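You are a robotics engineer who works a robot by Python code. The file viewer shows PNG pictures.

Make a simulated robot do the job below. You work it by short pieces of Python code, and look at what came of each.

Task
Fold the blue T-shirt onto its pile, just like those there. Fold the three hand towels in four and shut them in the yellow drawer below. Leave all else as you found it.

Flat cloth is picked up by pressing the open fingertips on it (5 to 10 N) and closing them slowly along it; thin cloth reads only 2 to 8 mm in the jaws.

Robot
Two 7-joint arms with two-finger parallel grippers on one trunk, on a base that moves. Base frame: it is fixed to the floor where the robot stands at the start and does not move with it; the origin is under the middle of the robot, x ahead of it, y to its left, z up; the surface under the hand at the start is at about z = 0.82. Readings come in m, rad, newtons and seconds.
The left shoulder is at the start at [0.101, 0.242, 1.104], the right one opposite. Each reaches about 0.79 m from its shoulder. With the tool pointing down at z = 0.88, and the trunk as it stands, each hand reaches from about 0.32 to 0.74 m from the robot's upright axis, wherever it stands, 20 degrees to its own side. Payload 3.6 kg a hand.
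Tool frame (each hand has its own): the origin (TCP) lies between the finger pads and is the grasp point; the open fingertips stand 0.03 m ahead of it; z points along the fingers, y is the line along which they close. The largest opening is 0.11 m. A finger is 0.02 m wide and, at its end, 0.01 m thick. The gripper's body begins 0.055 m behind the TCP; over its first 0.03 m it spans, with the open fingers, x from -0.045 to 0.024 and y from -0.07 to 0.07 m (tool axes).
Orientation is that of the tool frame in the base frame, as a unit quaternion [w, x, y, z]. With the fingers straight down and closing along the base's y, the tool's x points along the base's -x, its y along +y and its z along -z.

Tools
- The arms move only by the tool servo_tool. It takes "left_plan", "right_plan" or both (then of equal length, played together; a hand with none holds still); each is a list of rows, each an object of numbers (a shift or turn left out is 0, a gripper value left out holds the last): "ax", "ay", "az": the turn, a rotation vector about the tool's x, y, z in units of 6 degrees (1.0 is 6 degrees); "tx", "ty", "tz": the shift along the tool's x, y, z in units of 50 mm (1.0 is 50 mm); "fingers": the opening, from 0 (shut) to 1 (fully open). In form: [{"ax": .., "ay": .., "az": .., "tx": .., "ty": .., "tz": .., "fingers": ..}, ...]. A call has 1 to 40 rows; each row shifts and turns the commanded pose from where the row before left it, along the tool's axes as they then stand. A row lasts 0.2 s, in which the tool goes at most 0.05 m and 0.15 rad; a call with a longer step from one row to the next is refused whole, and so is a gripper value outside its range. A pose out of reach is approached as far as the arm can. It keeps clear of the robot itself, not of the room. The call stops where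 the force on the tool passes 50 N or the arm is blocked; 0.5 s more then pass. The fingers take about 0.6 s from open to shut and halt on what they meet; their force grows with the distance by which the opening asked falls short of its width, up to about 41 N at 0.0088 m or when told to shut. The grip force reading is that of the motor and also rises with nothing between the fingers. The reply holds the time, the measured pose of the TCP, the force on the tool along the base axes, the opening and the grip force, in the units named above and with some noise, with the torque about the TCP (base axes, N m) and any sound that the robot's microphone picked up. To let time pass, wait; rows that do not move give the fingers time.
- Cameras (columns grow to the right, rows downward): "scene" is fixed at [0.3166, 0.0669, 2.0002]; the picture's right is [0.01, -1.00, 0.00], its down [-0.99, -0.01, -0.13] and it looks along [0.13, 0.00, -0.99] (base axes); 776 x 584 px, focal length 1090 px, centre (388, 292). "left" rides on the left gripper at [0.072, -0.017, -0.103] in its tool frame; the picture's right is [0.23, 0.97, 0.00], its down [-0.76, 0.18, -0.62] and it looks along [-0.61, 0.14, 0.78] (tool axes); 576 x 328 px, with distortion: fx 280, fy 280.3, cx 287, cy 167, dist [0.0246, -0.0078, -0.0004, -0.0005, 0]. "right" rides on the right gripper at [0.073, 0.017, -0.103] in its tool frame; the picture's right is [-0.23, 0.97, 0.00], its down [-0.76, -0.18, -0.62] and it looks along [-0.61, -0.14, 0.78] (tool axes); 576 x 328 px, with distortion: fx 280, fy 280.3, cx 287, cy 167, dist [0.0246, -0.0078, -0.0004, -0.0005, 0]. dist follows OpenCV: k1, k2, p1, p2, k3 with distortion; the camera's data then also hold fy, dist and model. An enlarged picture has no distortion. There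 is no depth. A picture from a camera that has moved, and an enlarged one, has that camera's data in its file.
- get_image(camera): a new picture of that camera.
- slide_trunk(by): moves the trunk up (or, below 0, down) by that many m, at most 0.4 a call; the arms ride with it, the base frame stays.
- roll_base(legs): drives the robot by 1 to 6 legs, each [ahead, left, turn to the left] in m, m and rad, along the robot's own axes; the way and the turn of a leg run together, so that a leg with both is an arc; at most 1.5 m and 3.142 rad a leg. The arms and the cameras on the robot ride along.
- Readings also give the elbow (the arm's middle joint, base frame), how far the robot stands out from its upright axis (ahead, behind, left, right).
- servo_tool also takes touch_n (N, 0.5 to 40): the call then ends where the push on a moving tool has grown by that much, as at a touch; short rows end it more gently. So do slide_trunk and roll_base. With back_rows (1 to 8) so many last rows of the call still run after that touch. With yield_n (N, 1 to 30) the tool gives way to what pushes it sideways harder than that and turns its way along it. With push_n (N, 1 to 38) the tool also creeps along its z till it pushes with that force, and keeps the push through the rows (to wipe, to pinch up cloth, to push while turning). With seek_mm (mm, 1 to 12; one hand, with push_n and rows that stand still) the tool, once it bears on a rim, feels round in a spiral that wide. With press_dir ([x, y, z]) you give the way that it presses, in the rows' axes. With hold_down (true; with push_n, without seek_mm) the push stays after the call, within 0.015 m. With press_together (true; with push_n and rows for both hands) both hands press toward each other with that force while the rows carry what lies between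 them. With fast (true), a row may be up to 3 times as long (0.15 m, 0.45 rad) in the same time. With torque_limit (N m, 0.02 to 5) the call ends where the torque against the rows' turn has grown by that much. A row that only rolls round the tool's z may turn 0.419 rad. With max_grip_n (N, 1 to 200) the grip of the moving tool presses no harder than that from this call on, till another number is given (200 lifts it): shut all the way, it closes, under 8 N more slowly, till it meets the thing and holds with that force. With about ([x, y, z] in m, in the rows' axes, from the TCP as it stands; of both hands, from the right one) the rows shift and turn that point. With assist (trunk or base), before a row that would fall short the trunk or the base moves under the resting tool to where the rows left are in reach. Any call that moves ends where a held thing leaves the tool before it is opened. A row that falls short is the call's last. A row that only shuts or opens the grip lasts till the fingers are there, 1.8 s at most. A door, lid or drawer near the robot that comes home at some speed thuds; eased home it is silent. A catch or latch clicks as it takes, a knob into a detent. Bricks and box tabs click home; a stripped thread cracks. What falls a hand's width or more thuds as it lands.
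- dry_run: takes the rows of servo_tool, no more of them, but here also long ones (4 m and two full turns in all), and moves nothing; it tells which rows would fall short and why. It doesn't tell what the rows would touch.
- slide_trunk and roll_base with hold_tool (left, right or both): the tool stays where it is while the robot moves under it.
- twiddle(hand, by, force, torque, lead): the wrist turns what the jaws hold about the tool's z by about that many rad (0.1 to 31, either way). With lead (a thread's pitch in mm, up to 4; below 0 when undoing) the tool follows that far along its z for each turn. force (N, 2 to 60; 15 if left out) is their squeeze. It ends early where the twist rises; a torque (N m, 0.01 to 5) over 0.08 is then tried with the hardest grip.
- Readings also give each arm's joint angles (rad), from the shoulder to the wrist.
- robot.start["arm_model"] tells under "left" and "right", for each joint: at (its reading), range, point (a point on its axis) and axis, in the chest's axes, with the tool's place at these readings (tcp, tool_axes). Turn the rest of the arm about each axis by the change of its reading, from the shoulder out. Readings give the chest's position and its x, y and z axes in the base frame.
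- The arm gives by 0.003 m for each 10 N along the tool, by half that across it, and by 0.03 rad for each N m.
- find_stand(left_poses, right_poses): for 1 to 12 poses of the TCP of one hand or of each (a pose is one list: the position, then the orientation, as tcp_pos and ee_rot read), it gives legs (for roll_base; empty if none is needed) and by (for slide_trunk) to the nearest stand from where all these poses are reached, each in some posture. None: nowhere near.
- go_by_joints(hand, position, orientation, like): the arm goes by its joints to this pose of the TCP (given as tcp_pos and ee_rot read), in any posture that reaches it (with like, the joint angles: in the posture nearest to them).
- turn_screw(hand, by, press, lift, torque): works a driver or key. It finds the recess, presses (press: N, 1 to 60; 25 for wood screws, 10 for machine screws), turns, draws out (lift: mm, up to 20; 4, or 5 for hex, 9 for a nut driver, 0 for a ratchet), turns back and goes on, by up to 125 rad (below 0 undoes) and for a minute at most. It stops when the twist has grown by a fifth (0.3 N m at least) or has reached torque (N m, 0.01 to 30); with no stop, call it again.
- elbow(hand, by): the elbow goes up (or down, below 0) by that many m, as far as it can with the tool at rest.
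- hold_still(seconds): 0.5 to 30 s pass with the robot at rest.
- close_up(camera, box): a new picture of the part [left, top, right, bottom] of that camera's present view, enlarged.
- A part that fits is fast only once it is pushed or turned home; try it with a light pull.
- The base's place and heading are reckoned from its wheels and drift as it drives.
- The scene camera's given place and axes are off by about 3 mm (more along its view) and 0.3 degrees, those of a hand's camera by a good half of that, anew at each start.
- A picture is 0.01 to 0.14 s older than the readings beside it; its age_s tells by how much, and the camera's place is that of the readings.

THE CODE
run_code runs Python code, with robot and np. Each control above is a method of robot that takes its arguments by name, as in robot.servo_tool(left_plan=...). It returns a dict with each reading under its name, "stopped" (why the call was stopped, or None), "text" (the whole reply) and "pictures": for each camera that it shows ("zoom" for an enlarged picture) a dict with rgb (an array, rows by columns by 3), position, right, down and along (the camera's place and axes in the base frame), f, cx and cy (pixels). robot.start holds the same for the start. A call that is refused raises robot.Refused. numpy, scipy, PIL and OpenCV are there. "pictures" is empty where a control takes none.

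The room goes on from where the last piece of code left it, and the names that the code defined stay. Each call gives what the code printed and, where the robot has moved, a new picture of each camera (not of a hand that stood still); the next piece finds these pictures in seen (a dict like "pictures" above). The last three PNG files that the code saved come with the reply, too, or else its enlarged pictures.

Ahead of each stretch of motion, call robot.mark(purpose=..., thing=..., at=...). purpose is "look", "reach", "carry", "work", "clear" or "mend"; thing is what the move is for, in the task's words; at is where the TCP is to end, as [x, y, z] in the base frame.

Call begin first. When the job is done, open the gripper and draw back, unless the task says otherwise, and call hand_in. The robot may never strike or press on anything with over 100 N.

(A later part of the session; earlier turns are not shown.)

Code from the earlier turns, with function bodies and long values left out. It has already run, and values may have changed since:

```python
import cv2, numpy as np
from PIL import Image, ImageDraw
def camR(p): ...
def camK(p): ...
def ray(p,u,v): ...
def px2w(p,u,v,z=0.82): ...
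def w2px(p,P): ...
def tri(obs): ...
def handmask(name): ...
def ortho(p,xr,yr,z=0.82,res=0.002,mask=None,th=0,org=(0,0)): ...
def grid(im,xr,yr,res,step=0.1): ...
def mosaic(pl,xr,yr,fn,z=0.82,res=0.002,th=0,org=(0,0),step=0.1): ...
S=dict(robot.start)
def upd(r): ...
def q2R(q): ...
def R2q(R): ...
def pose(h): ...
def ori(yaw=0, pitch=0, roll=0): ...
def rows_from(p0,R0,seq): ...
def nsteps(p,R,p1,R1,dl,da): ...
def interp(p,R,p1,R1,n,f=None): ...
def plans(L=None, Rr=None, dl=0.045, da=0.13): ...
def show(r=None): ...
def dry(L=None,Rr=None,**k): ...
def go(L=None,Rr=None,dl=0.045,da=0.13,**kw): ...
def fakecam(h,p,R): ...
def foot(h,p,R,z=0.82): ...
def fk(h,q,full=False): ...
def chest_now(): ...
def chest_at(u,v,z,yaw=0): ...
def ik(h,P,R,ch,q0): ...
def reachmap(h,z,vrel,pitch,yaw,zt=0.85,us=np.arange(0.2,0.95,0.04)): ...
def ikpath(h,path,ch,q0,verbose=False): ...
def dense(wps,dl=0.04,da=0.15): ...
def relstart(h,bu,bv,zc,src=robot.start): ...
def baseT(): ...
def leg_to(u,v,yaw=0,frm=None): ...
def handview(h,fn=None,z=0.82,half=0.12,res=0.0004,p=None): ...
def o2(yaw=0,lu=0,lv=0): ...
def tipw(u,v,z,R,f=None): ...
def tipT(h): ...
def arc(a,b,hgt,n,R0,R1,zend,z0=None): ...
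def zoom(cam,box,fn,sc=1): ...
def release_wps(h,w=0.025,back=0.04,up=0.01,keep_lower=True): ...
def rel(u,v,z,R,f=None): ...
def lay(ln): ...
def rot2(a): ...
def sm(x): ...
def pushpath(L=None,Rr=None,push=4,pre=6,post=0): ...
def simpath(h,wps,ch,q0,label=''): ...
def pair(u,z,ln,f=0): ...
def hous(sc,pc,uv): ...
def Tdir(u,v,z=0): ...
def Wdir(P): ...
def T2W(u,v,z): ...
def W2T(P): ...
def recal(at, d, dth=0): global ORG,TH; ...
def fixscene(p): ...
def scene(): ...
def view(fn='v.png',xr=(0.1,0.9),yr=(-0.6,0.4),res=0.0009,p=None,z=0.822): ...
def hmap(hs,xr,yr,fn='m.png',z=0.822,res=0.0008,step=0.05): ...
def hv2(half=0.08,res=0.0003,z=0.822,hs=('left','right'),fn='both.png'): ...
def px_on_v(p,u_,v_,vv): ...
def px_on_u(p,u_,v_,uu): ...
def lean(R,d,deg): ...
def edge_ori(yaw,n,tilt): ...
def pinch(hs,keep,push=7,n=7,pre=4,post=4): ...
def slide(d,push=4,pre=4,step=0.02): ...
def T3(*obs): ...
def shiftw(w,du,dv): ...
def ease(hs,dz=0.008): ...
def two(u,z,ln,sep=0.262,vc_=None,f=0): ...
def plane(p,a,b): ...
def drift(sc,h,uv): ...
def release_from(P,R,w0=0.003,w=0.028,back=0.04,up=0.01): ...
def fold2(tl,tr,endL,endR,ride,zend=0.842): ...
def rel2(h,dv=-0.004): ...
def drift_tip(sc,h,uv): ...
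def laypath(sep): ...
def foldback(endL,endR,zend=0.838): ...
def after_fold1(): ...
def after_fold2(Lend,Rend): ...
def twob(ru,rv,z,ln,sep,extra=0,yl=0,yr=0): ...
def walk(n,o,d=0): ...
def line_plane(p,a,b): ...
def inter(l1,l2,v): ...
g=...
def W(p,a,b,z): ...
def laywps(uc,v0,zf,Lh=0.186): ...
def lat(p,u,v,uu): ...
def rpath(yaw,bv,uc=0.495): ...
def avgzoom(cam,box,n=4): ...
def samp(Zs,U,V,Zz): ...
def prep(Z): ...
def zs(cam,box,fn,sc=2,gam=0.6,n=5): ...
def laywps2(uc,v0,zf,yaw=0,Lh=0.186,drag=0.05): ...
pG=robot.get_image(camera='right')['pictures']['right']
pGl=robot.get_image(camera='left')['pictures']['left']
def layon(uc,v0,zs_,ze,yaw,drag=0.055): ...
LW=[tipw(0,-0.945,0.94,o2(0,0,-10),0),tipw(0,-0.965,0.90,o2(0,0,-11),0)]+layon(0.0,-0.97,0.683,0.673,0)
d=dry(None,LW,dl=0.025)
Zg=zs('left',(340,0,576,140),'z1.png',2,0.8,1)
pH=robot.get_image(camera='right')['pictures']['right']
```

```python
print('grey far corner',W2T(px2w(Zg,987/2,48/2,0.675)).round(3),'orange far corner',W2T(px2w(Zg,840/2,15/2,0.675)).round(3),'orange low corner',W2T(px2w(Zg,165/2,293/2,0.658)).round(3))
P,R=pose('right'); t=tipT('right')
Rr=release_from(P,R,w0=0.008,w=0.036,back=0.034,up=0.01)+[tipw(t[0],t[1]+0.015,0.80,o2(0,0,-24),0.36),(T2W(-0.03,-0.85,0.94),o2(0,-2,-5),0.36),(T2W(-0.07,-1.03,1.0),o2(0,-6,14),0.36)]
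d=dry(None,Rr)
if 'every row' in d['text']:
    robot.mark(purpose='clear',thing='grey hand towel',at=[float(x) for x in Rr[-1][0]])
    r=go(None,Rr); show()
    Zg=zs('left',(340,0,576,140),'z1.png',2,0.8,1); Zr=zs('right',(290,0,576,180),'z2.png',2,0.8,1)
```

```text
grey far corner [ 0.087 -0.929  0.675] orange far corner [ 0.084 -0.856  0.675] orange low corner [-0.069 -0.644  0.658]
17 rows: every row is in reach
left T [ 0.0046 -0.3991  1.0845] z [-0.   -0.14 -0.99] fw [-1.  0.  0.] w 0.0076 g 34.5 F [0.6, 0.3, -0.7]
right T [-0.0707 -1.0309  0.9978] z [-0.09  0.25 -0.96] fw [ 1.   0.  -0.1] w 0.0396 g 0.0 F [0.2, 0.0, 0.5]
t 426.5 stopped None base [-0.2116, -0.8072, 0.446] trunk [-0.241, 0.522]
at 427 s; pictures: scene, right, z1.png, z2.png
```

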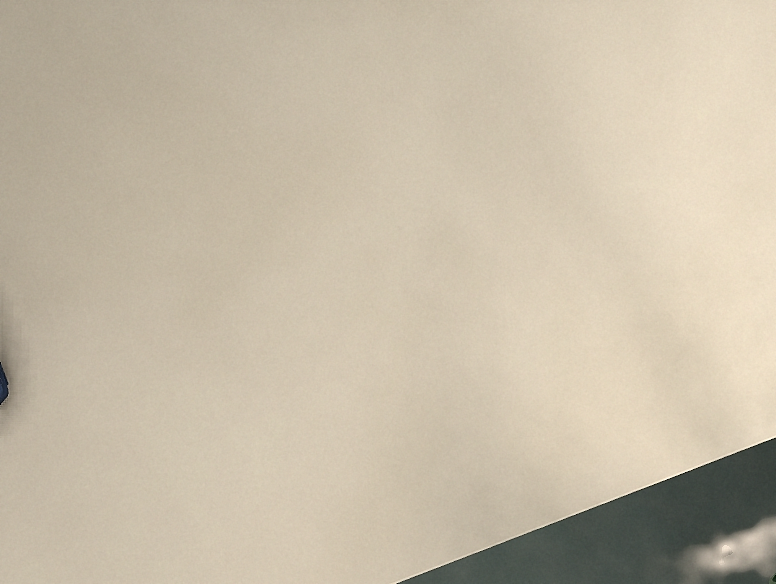

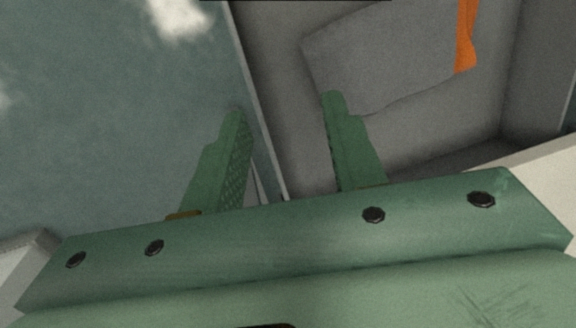

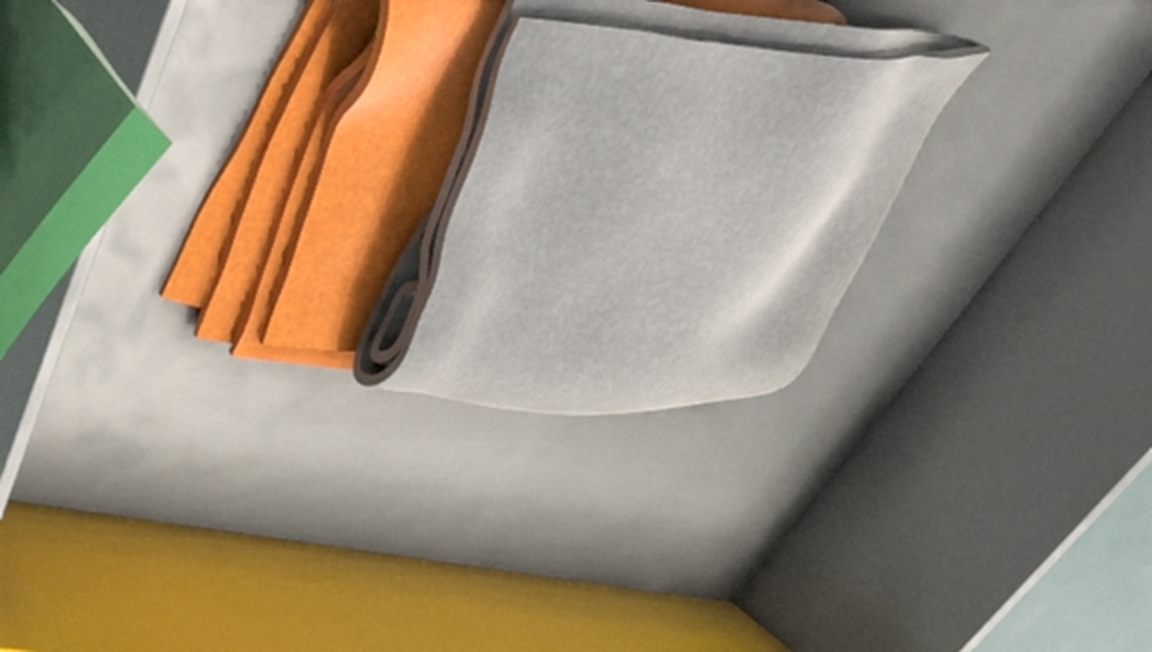

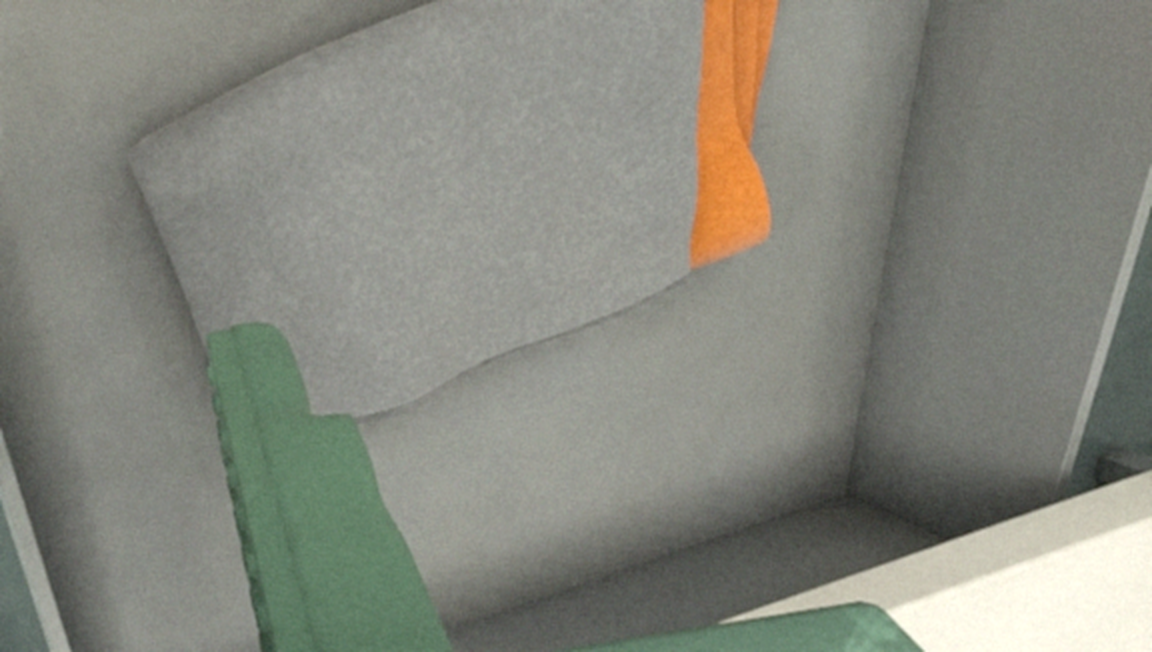

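```python
def Zp(Z,a,b_,z,s=2): return W2T(px2w(Z,a/s,b_/s,z)).round(3)
print('orange corners',Zp(Zg,162,294,0.659),Zp(Zg,196,336,0.663),Zp(Zg,232,354,0.667),Zp(Zg,265,345,0.671))
print('grey',Zp(Zg,519,19,0.695),Zp(Zg,365,383,0.69),Zp(Zg,988,50,0.672),Zp(Zg,790,385,0.672))
hmap([('x',Zg)],(-0.17,0.13),(-1.03,-0.58),'m.png',z=0.668,res=0.0004,step=0.02)
Zo=zs('left',(360,0,470,90),'z1.png',2,0.8,4)
```

```text
orange corners [-0.069 -0.643  0.659] [-0.082 -0.663  0.663] [-0.085 -0.68   0.667] [-0.078 -0.691  0.671]
grey [ 0.056 -0.714  0.695] [-0.08  -0.731  0.69 ] [ 0.087 -0.933  0.672] [-0.05  -0.954  0.672]
Traceback (most recent call last):
  File "code164", line 4, in <module>
    hmap([('x',Zg)],(-0.17,0.13),(-1.03,-0.58),'m.png',z=0.668,res=0.0004,step=0.02)
    ~~~~^^^^^^^^^^^^^^^^^^^^^^^^^^^^^^^^^^^^^^^^^^^^^^^^^^^^^^^^^^^^^^^^^^^^^^^^^^^^
  File "code66", line 23, in hmap
    mosaic(pl,xr,yr,fn,z=z,res=res,th=TH,org=ORG,step=step); return pl
    ~~~~~~^^^^^^^^^^^^^^^^^^^^^^^^^^^^^^^^^^^^^^^^^^^^^^^^^
  File "code2", line 64, in mosaic
    grid(out,xr,yr,res,step).save(fn); return out
    ~~~~^^^^^^^^^^^^^^^^^^^^
  File "code2", line 52, in grid
    I=Image.fromarray(im); d=ImageDraw.Draw(I,'RGBA')
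TypeError: Cannot handle this data type: (1, 1, 3), <f4
at 427 s; pictures: none, as the robot has not moved
```

```python
Zg8=dict(Zg); Zg8['rgb']=np.clip(Zg['rgb'],0,255).astype(np.uint8)
hmap([('x',Zg8)],(-0.17,0.13),(-1.03,-0.58),'m.png',z=0.668,res=0.0004,step=0.02)
Zo=zs('left',(360,0,470,90),'z1.png',2,0.8,4)
Zo2=zs('right',(430,0,510,85),'z2.png',2,0.8,4)
```

```text
at 427 s; pictures: m.png, z1.png, z2.png
```

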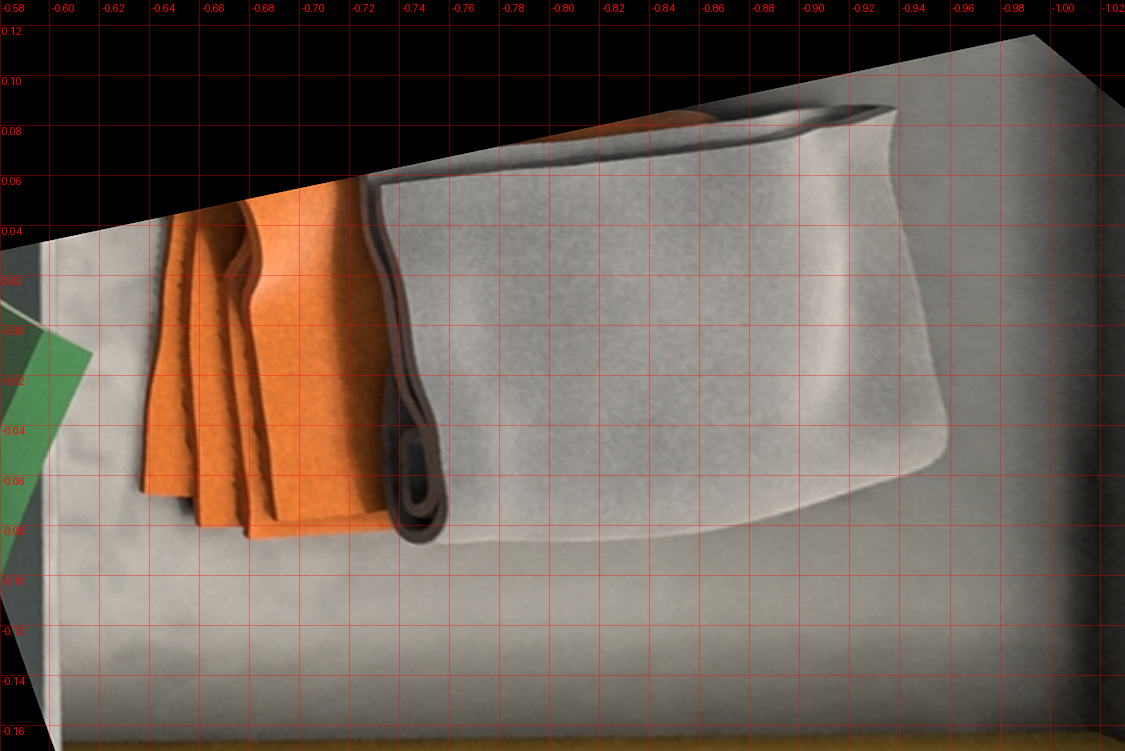

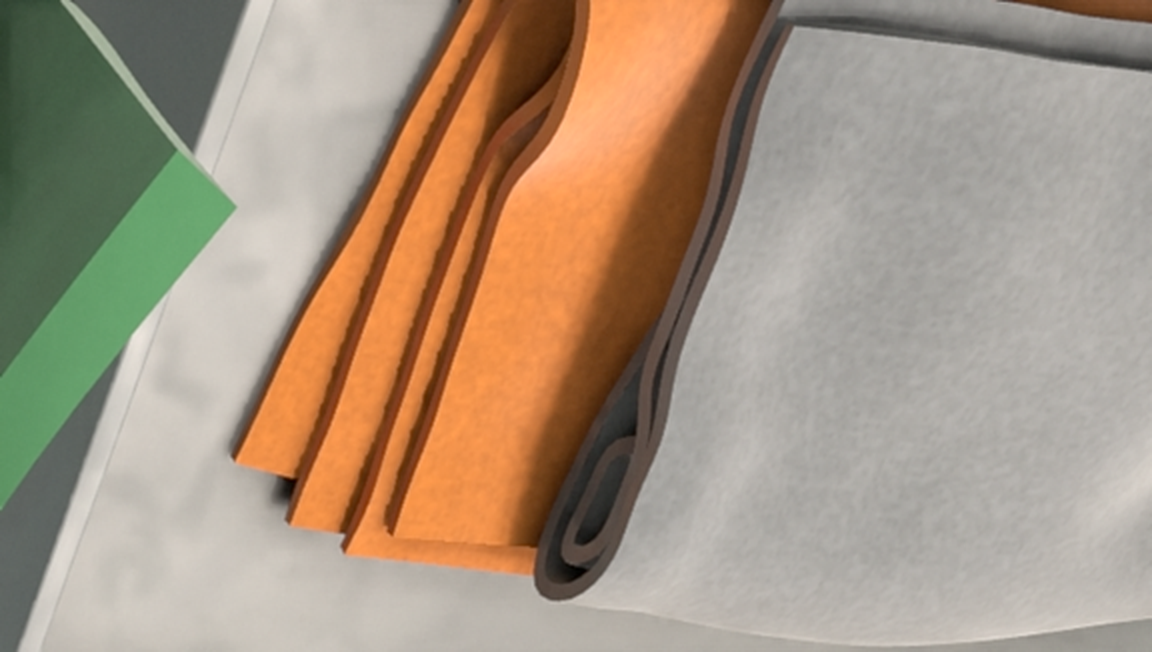

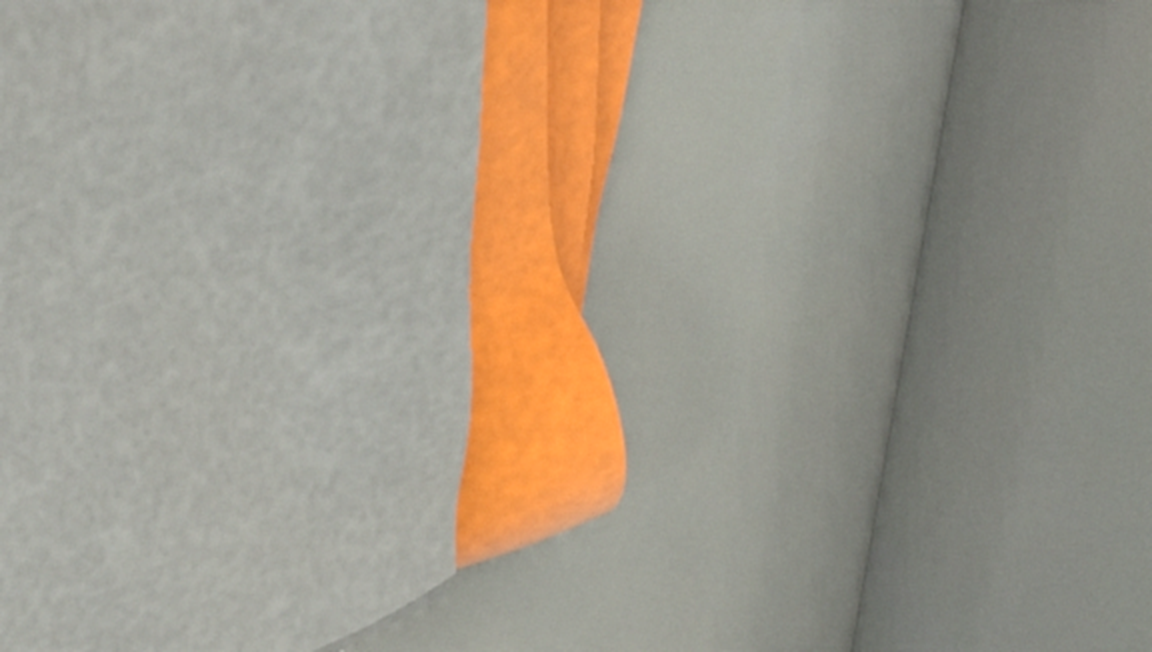

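```python
GW=[tipw(0.002,-0.985+x,z,o2(-180,0,ln),0) for x,z,ln in[(0,0.878,-12),(0.025,0.867,-15),(0.05,0.852,-19),(0.09,0.825,-25),(0.135,0.787,-30),(0.18,0.747,-34),(0.205,0.726,-37),(0.215,0.717,-38)]]
robot.mark(purpose='carry',thing='green hand towel',at=[float(x) for x in GW[-1][0]])
r=upd(robot.roll_base(legs=[leg_to(-0.497,-0.815,0)])); show(); print(baseT())
pre=[tipw(0.002,-0.72,1.03,o2(-180,0,-9),0),tipw(0.002,-0.93,0.98,o2(-180,0,-10),0),tipw(0.002,-0.958,0.935,o2(-180,0,-10),0),tipw(0.002,-0.98,0.895,o2(-180,0,-11),0)]
d=dry(pre+GW,dl=0.03)
Zr=zs('right',(290,0,576,180),'z2.png',2,0.8,1)
pG=robot.get_image(camera='right')['pictures']['right']; pGl=robot.get_image(camera='left')['pictures']['left']
Image.fromarray(g(pGl['rgb'])).resize((1440,820),Image.LANCZOS).save('z1.png')
```

```text
left T [ 0.0045 -0.5477  1.0849] z [-0.   -0.14 -0.99] fw [-1. -0.  0.] w 0.0076 g 34.3 F [0.5, 0.4, -0.6]
right T [-0.0686 -1.1795  0.9974] z [-0.1   0.24 -0.97] fw [ 1.    0.01 -0.1 ] w 0.0396 g 0.2 F [0.6, -0.2, 0.6]
t 429.2 stopped None base [-0.1453, -0.9369, 0.458] trunk [-0.243, 0.52]
[-0.4933 -0.8121  0.8415]
33 rows: every row is in reach
at 430 s; pictures: scene, right, left, z2.png, z1.png
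```

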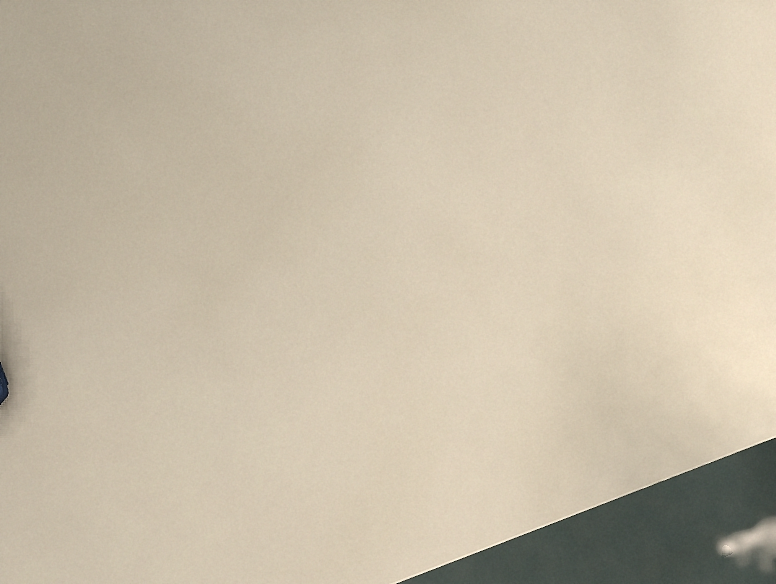

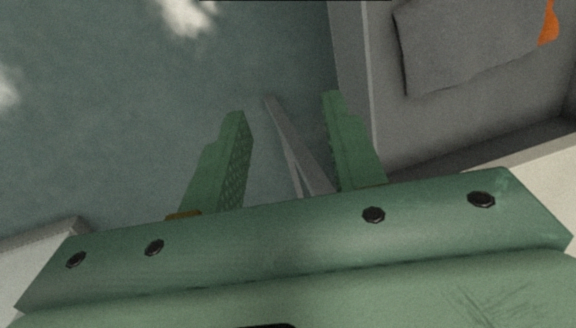

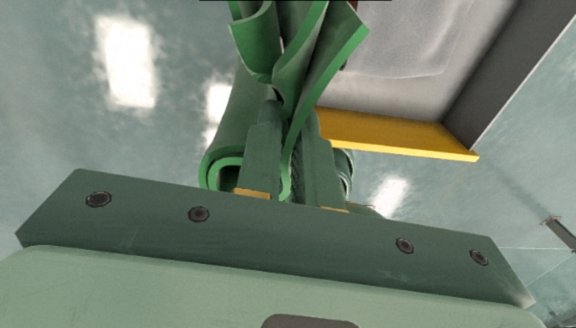

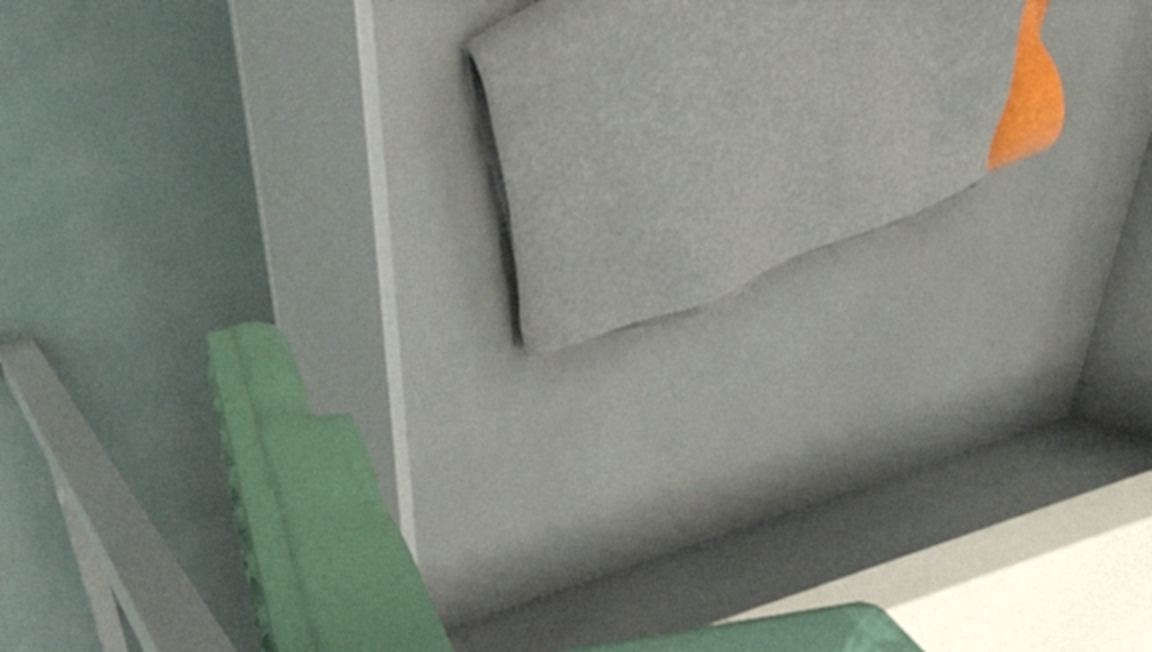

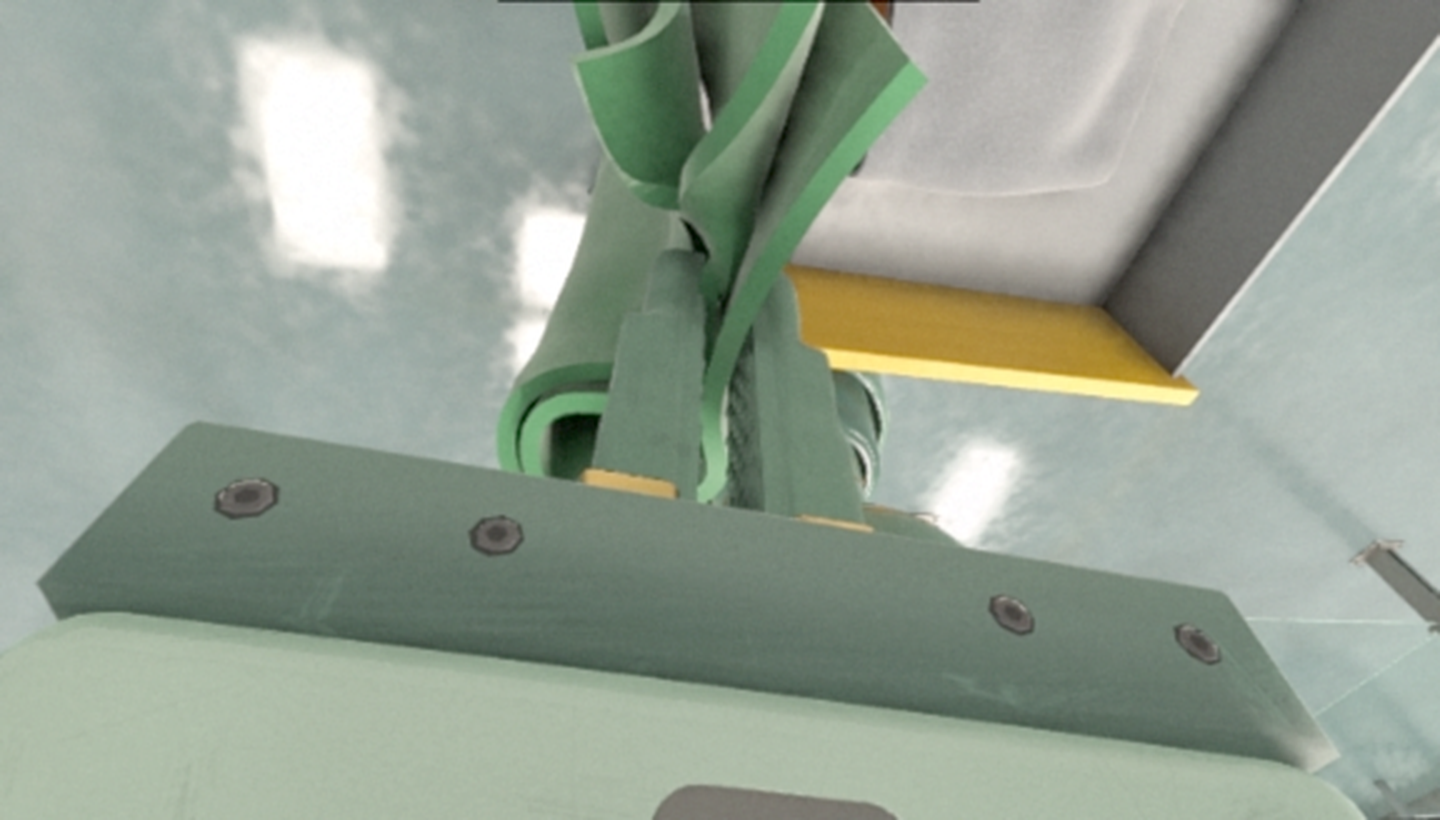

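```python
k=1/2.5
print(W(pGl,1198,393,0.785),W(pGl,1175,376,0.77),W(pGl,1102,307,0.655),'grey far corners',Zp(Zr,470,47,0.672),Zp(Zr,525,350,0.672))
r=go(pre,dl=0.035); show()
Zr=zs('right',(290,0,576,180),'z2.png',2,0.8,1)
```

```text
[-0.172 -1.044  0.785] [-0.167 -1.029  0.77 ] [-0.169 -1.033  0.655] grey far corners [-0.056 -0.938  0.672] [ 0.083 -0.915  0.672]
left T [ 0.0013 -0.9734  0.9244] z [-0.   -0.19 -0.98] fw [-1. -0.  0.] w 0.0076 g 35.1 F [0.3, 0.1, -0.7]
right T [-0.0686 -1.1785  0.9978] z [-0.1   0.24 -0.97] fw [ 1.    0.01 -0.1 ] w 0.0396 g 0.1 F [0.6, -0.4, 0.5]
t 434.9 stopped None base [-0.1455, -0.9365, 0.458] trunk [-0.243, 0.52]
at 435 s; pictures: scene, left, z2.png
```

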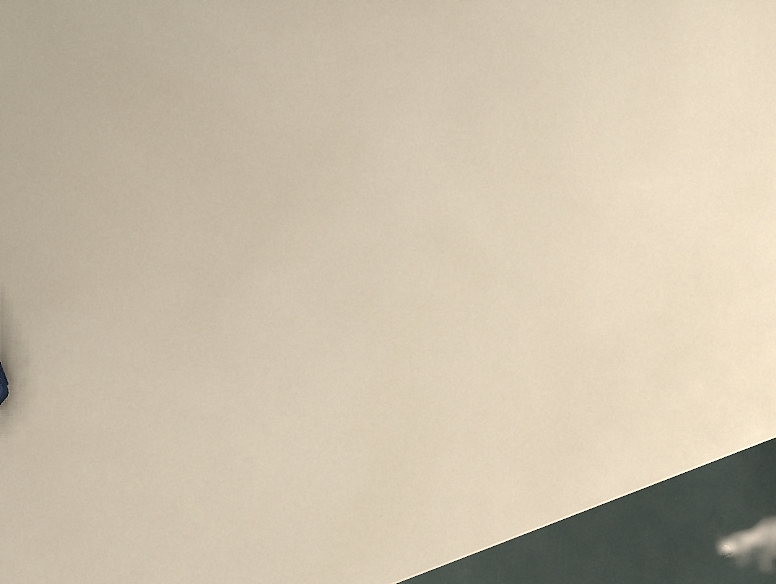

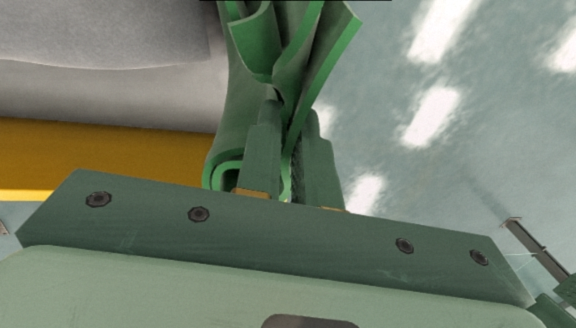

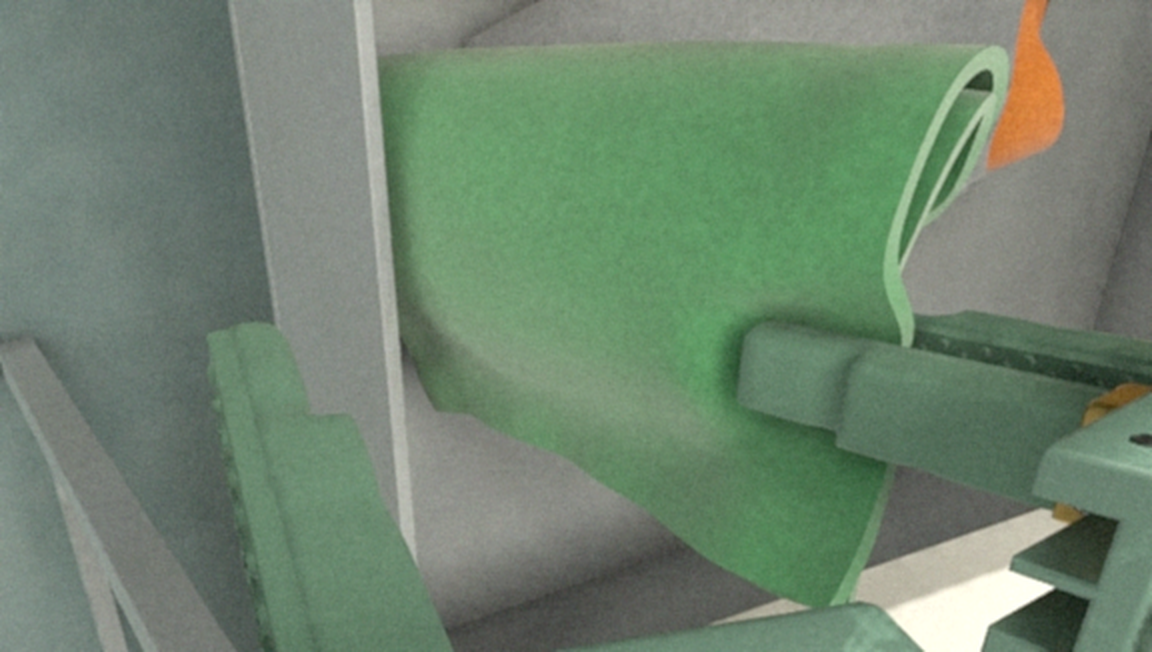

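```python
r=go(GW[:5],dl=0.025); show()
Zr=zs('right',(290,0,576,180),'z1.png',2,0.8,1)
pGl=robot.get_image(camera='left')['pictures']['left']; Image.fromarray(g(pGl['rgb'])).resize((1152,656),Image.LANCZOS).save('z2.png')
```

```text
left T [ 0.0029 -0.8359  0.813 ] z [ 0.   -0.5  -0.86] fw [-1.  0. -0.] w 0.0074 g 33.6 F [0.6, 0.1, 0.1]
right T [-0.0685 -1.1784  0.9977] z [-0.1   0.24 -0.97] fw [ 1.    0.01 -0.1 ] w 0.0396 g 0.1 F [0.0, 0.0, 0.4]
t 440.9 stopped None base [-0.1455, -0.9365, 0.458] trunk [-0.243, 0.52]
at 441 s; pictures: scene, left, z1.png, z2.png
```

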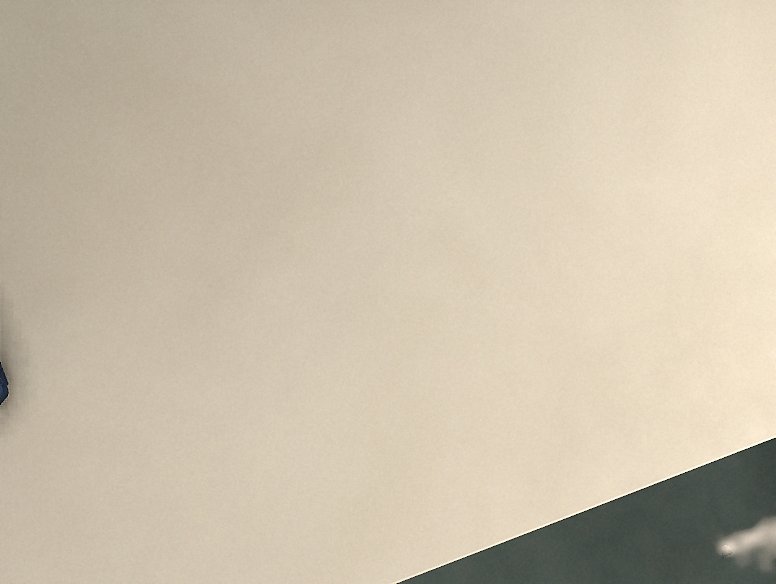

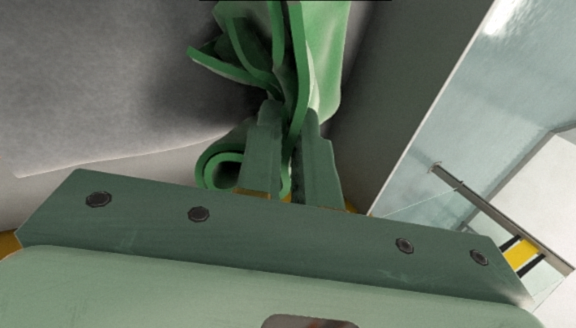

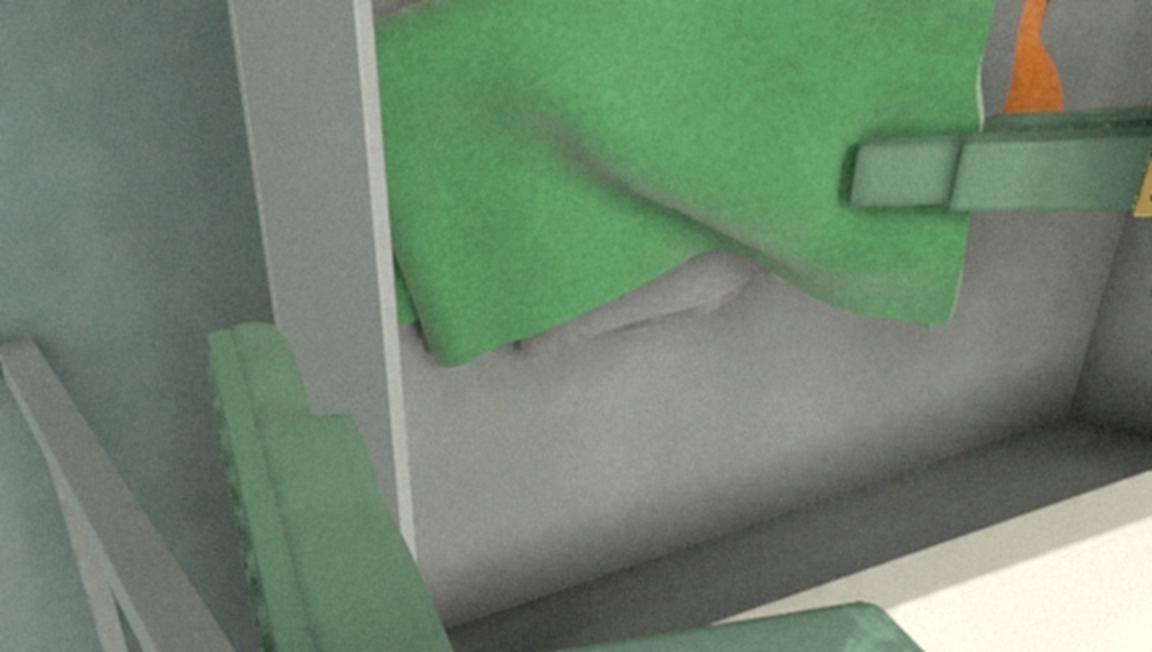

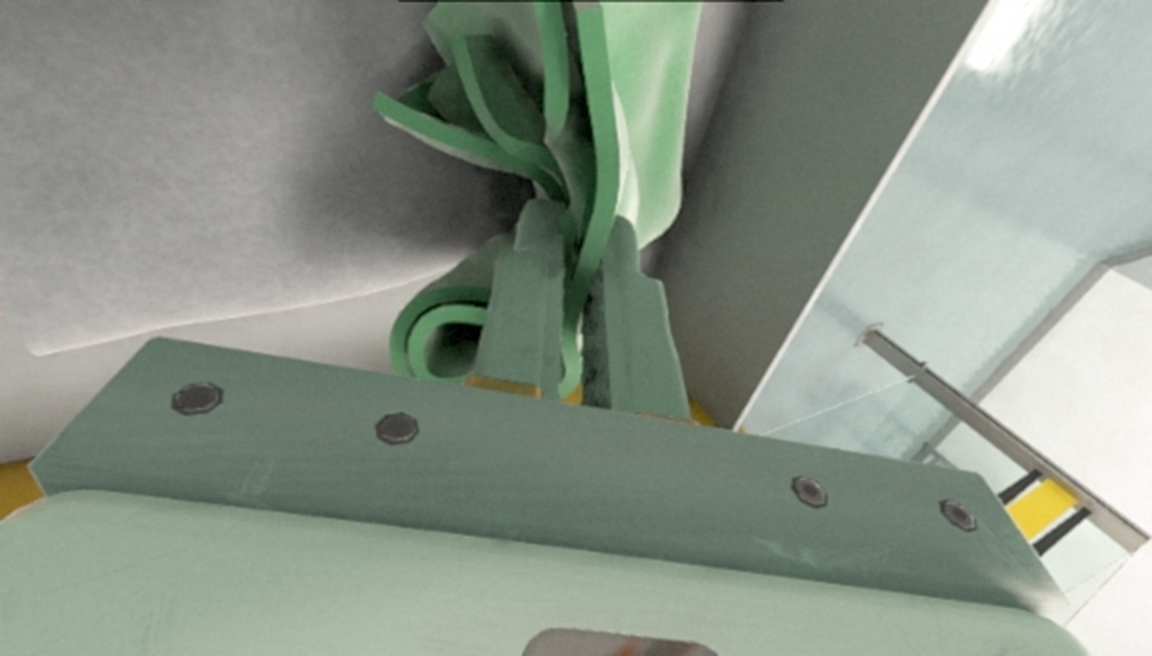

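```python
r=go(GW[5:],dl=0.025); show(); print(tipT('left'))
Zr=zs('right',(290,0,576,180),'z1.png',2,0.8,1)
pGl=robot.get_image(camera='left')['pictures']['left']; Image.fromarray(g(pGl['rgb'])).resize((1152,656),Image.LANCZOS).save('z2.png')
```

```text
left T [ 0.0016 -0.7519  0.7411] z [-0.   -0.62 -0.79] fw [-1.  0.  0.] w 0.0069 g 31.5 F [0.9, -0.4, 1.2]
right T [-0.0687 -1.1786  0.9977] z [-0.1   0.24 -0.97] fw [ 1.    0.01 -0.1 ] w 0.0396 g 0.0 F [0.2, 0.2, 0.5]
t 442.8 stopped None base [-0.1455, -0.9365, 0.458] trunk [-0.243, 0.52]
[ 0.0015 -0.7705  0.7175]
at 443 s; pictures: scene, left, z1.png, z2.png
```

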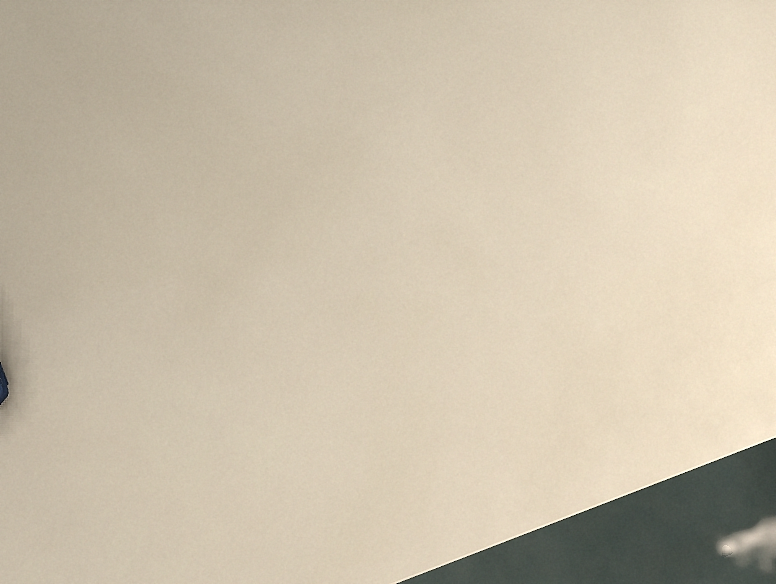

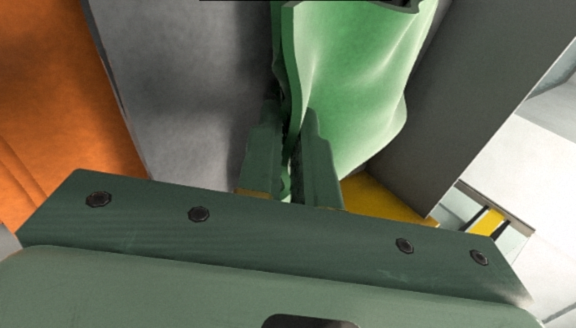

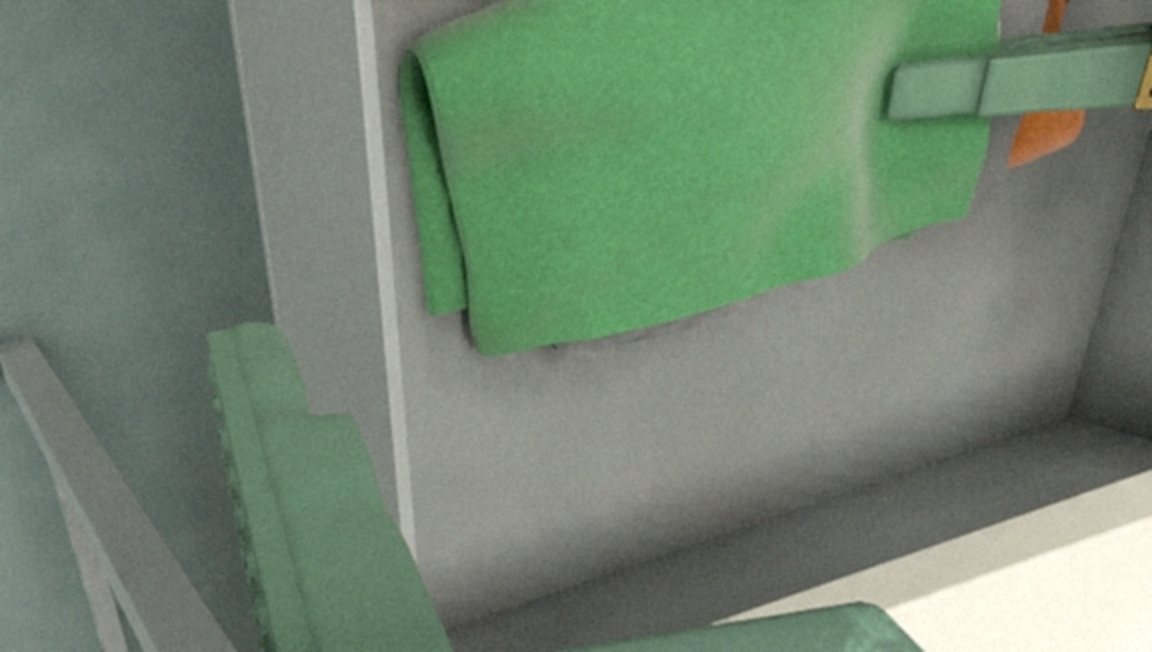

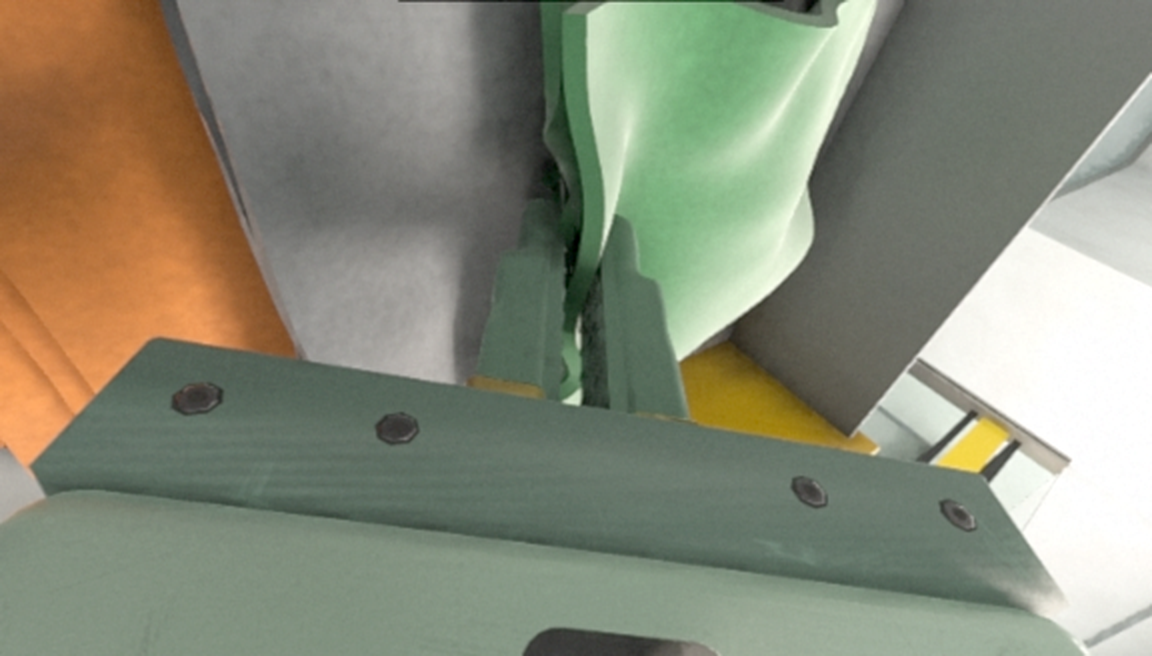

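```python
P,R=pose('left'); t=tipT('left')
L=release_from(P,R,w0=0.007,w=0.036,back=0.034,up=0.01)+[tipw(0.01,-0.705,0.80,o2(-180,0,-26),0.55),tipw(0.03,-0.65,0.83,o2(-180,0,-14),0.55)]
d=dry(L)
if 'every row' in d['text']:
    robot.mark(purpose='clear',thing='green hand towel',at=[float(x) for x in L[-1][0]])
    r=go(L); show()
    Zr=zs('right',(290,0,576,180),'z1.png',2,0.8,1)
    pGl=robot.get_image(camera='left')['pictures']['left']; Image.fromarray(g(pGl['rgb'])).resize((1440,820),Image.LANCZOS).save('z2.png')
    hmap([('x',pGl)],(-0.17,0.13),(-1.03,-0.52),'m.png',z=0.668,res=0.0004,step=0.02)
```

```text
9 rows: every row is in reach
left T [ 0.0296 -0.643   0.8585] z [ 0.   -0.24 -0.97] fw [-1.   -0.01 -0.  ] w 0.061 g 0.0 F [0.8, 0.3, -0.3]
right T [-0.0687 -1.1782  0.9977] z [-0.1   0.24 -0.97] fw [ 1.    0.01 -0.1 ] w 0.0396 g 0.0 F [-0.1, 0.1, 0.6]
t 445.3 stopped None base [-0.1455, -0.9365, 0.458] trunk [-0.243, 0.52]
at 445 s; pictures: scene, left, z1.png, z2.png, m.png
```

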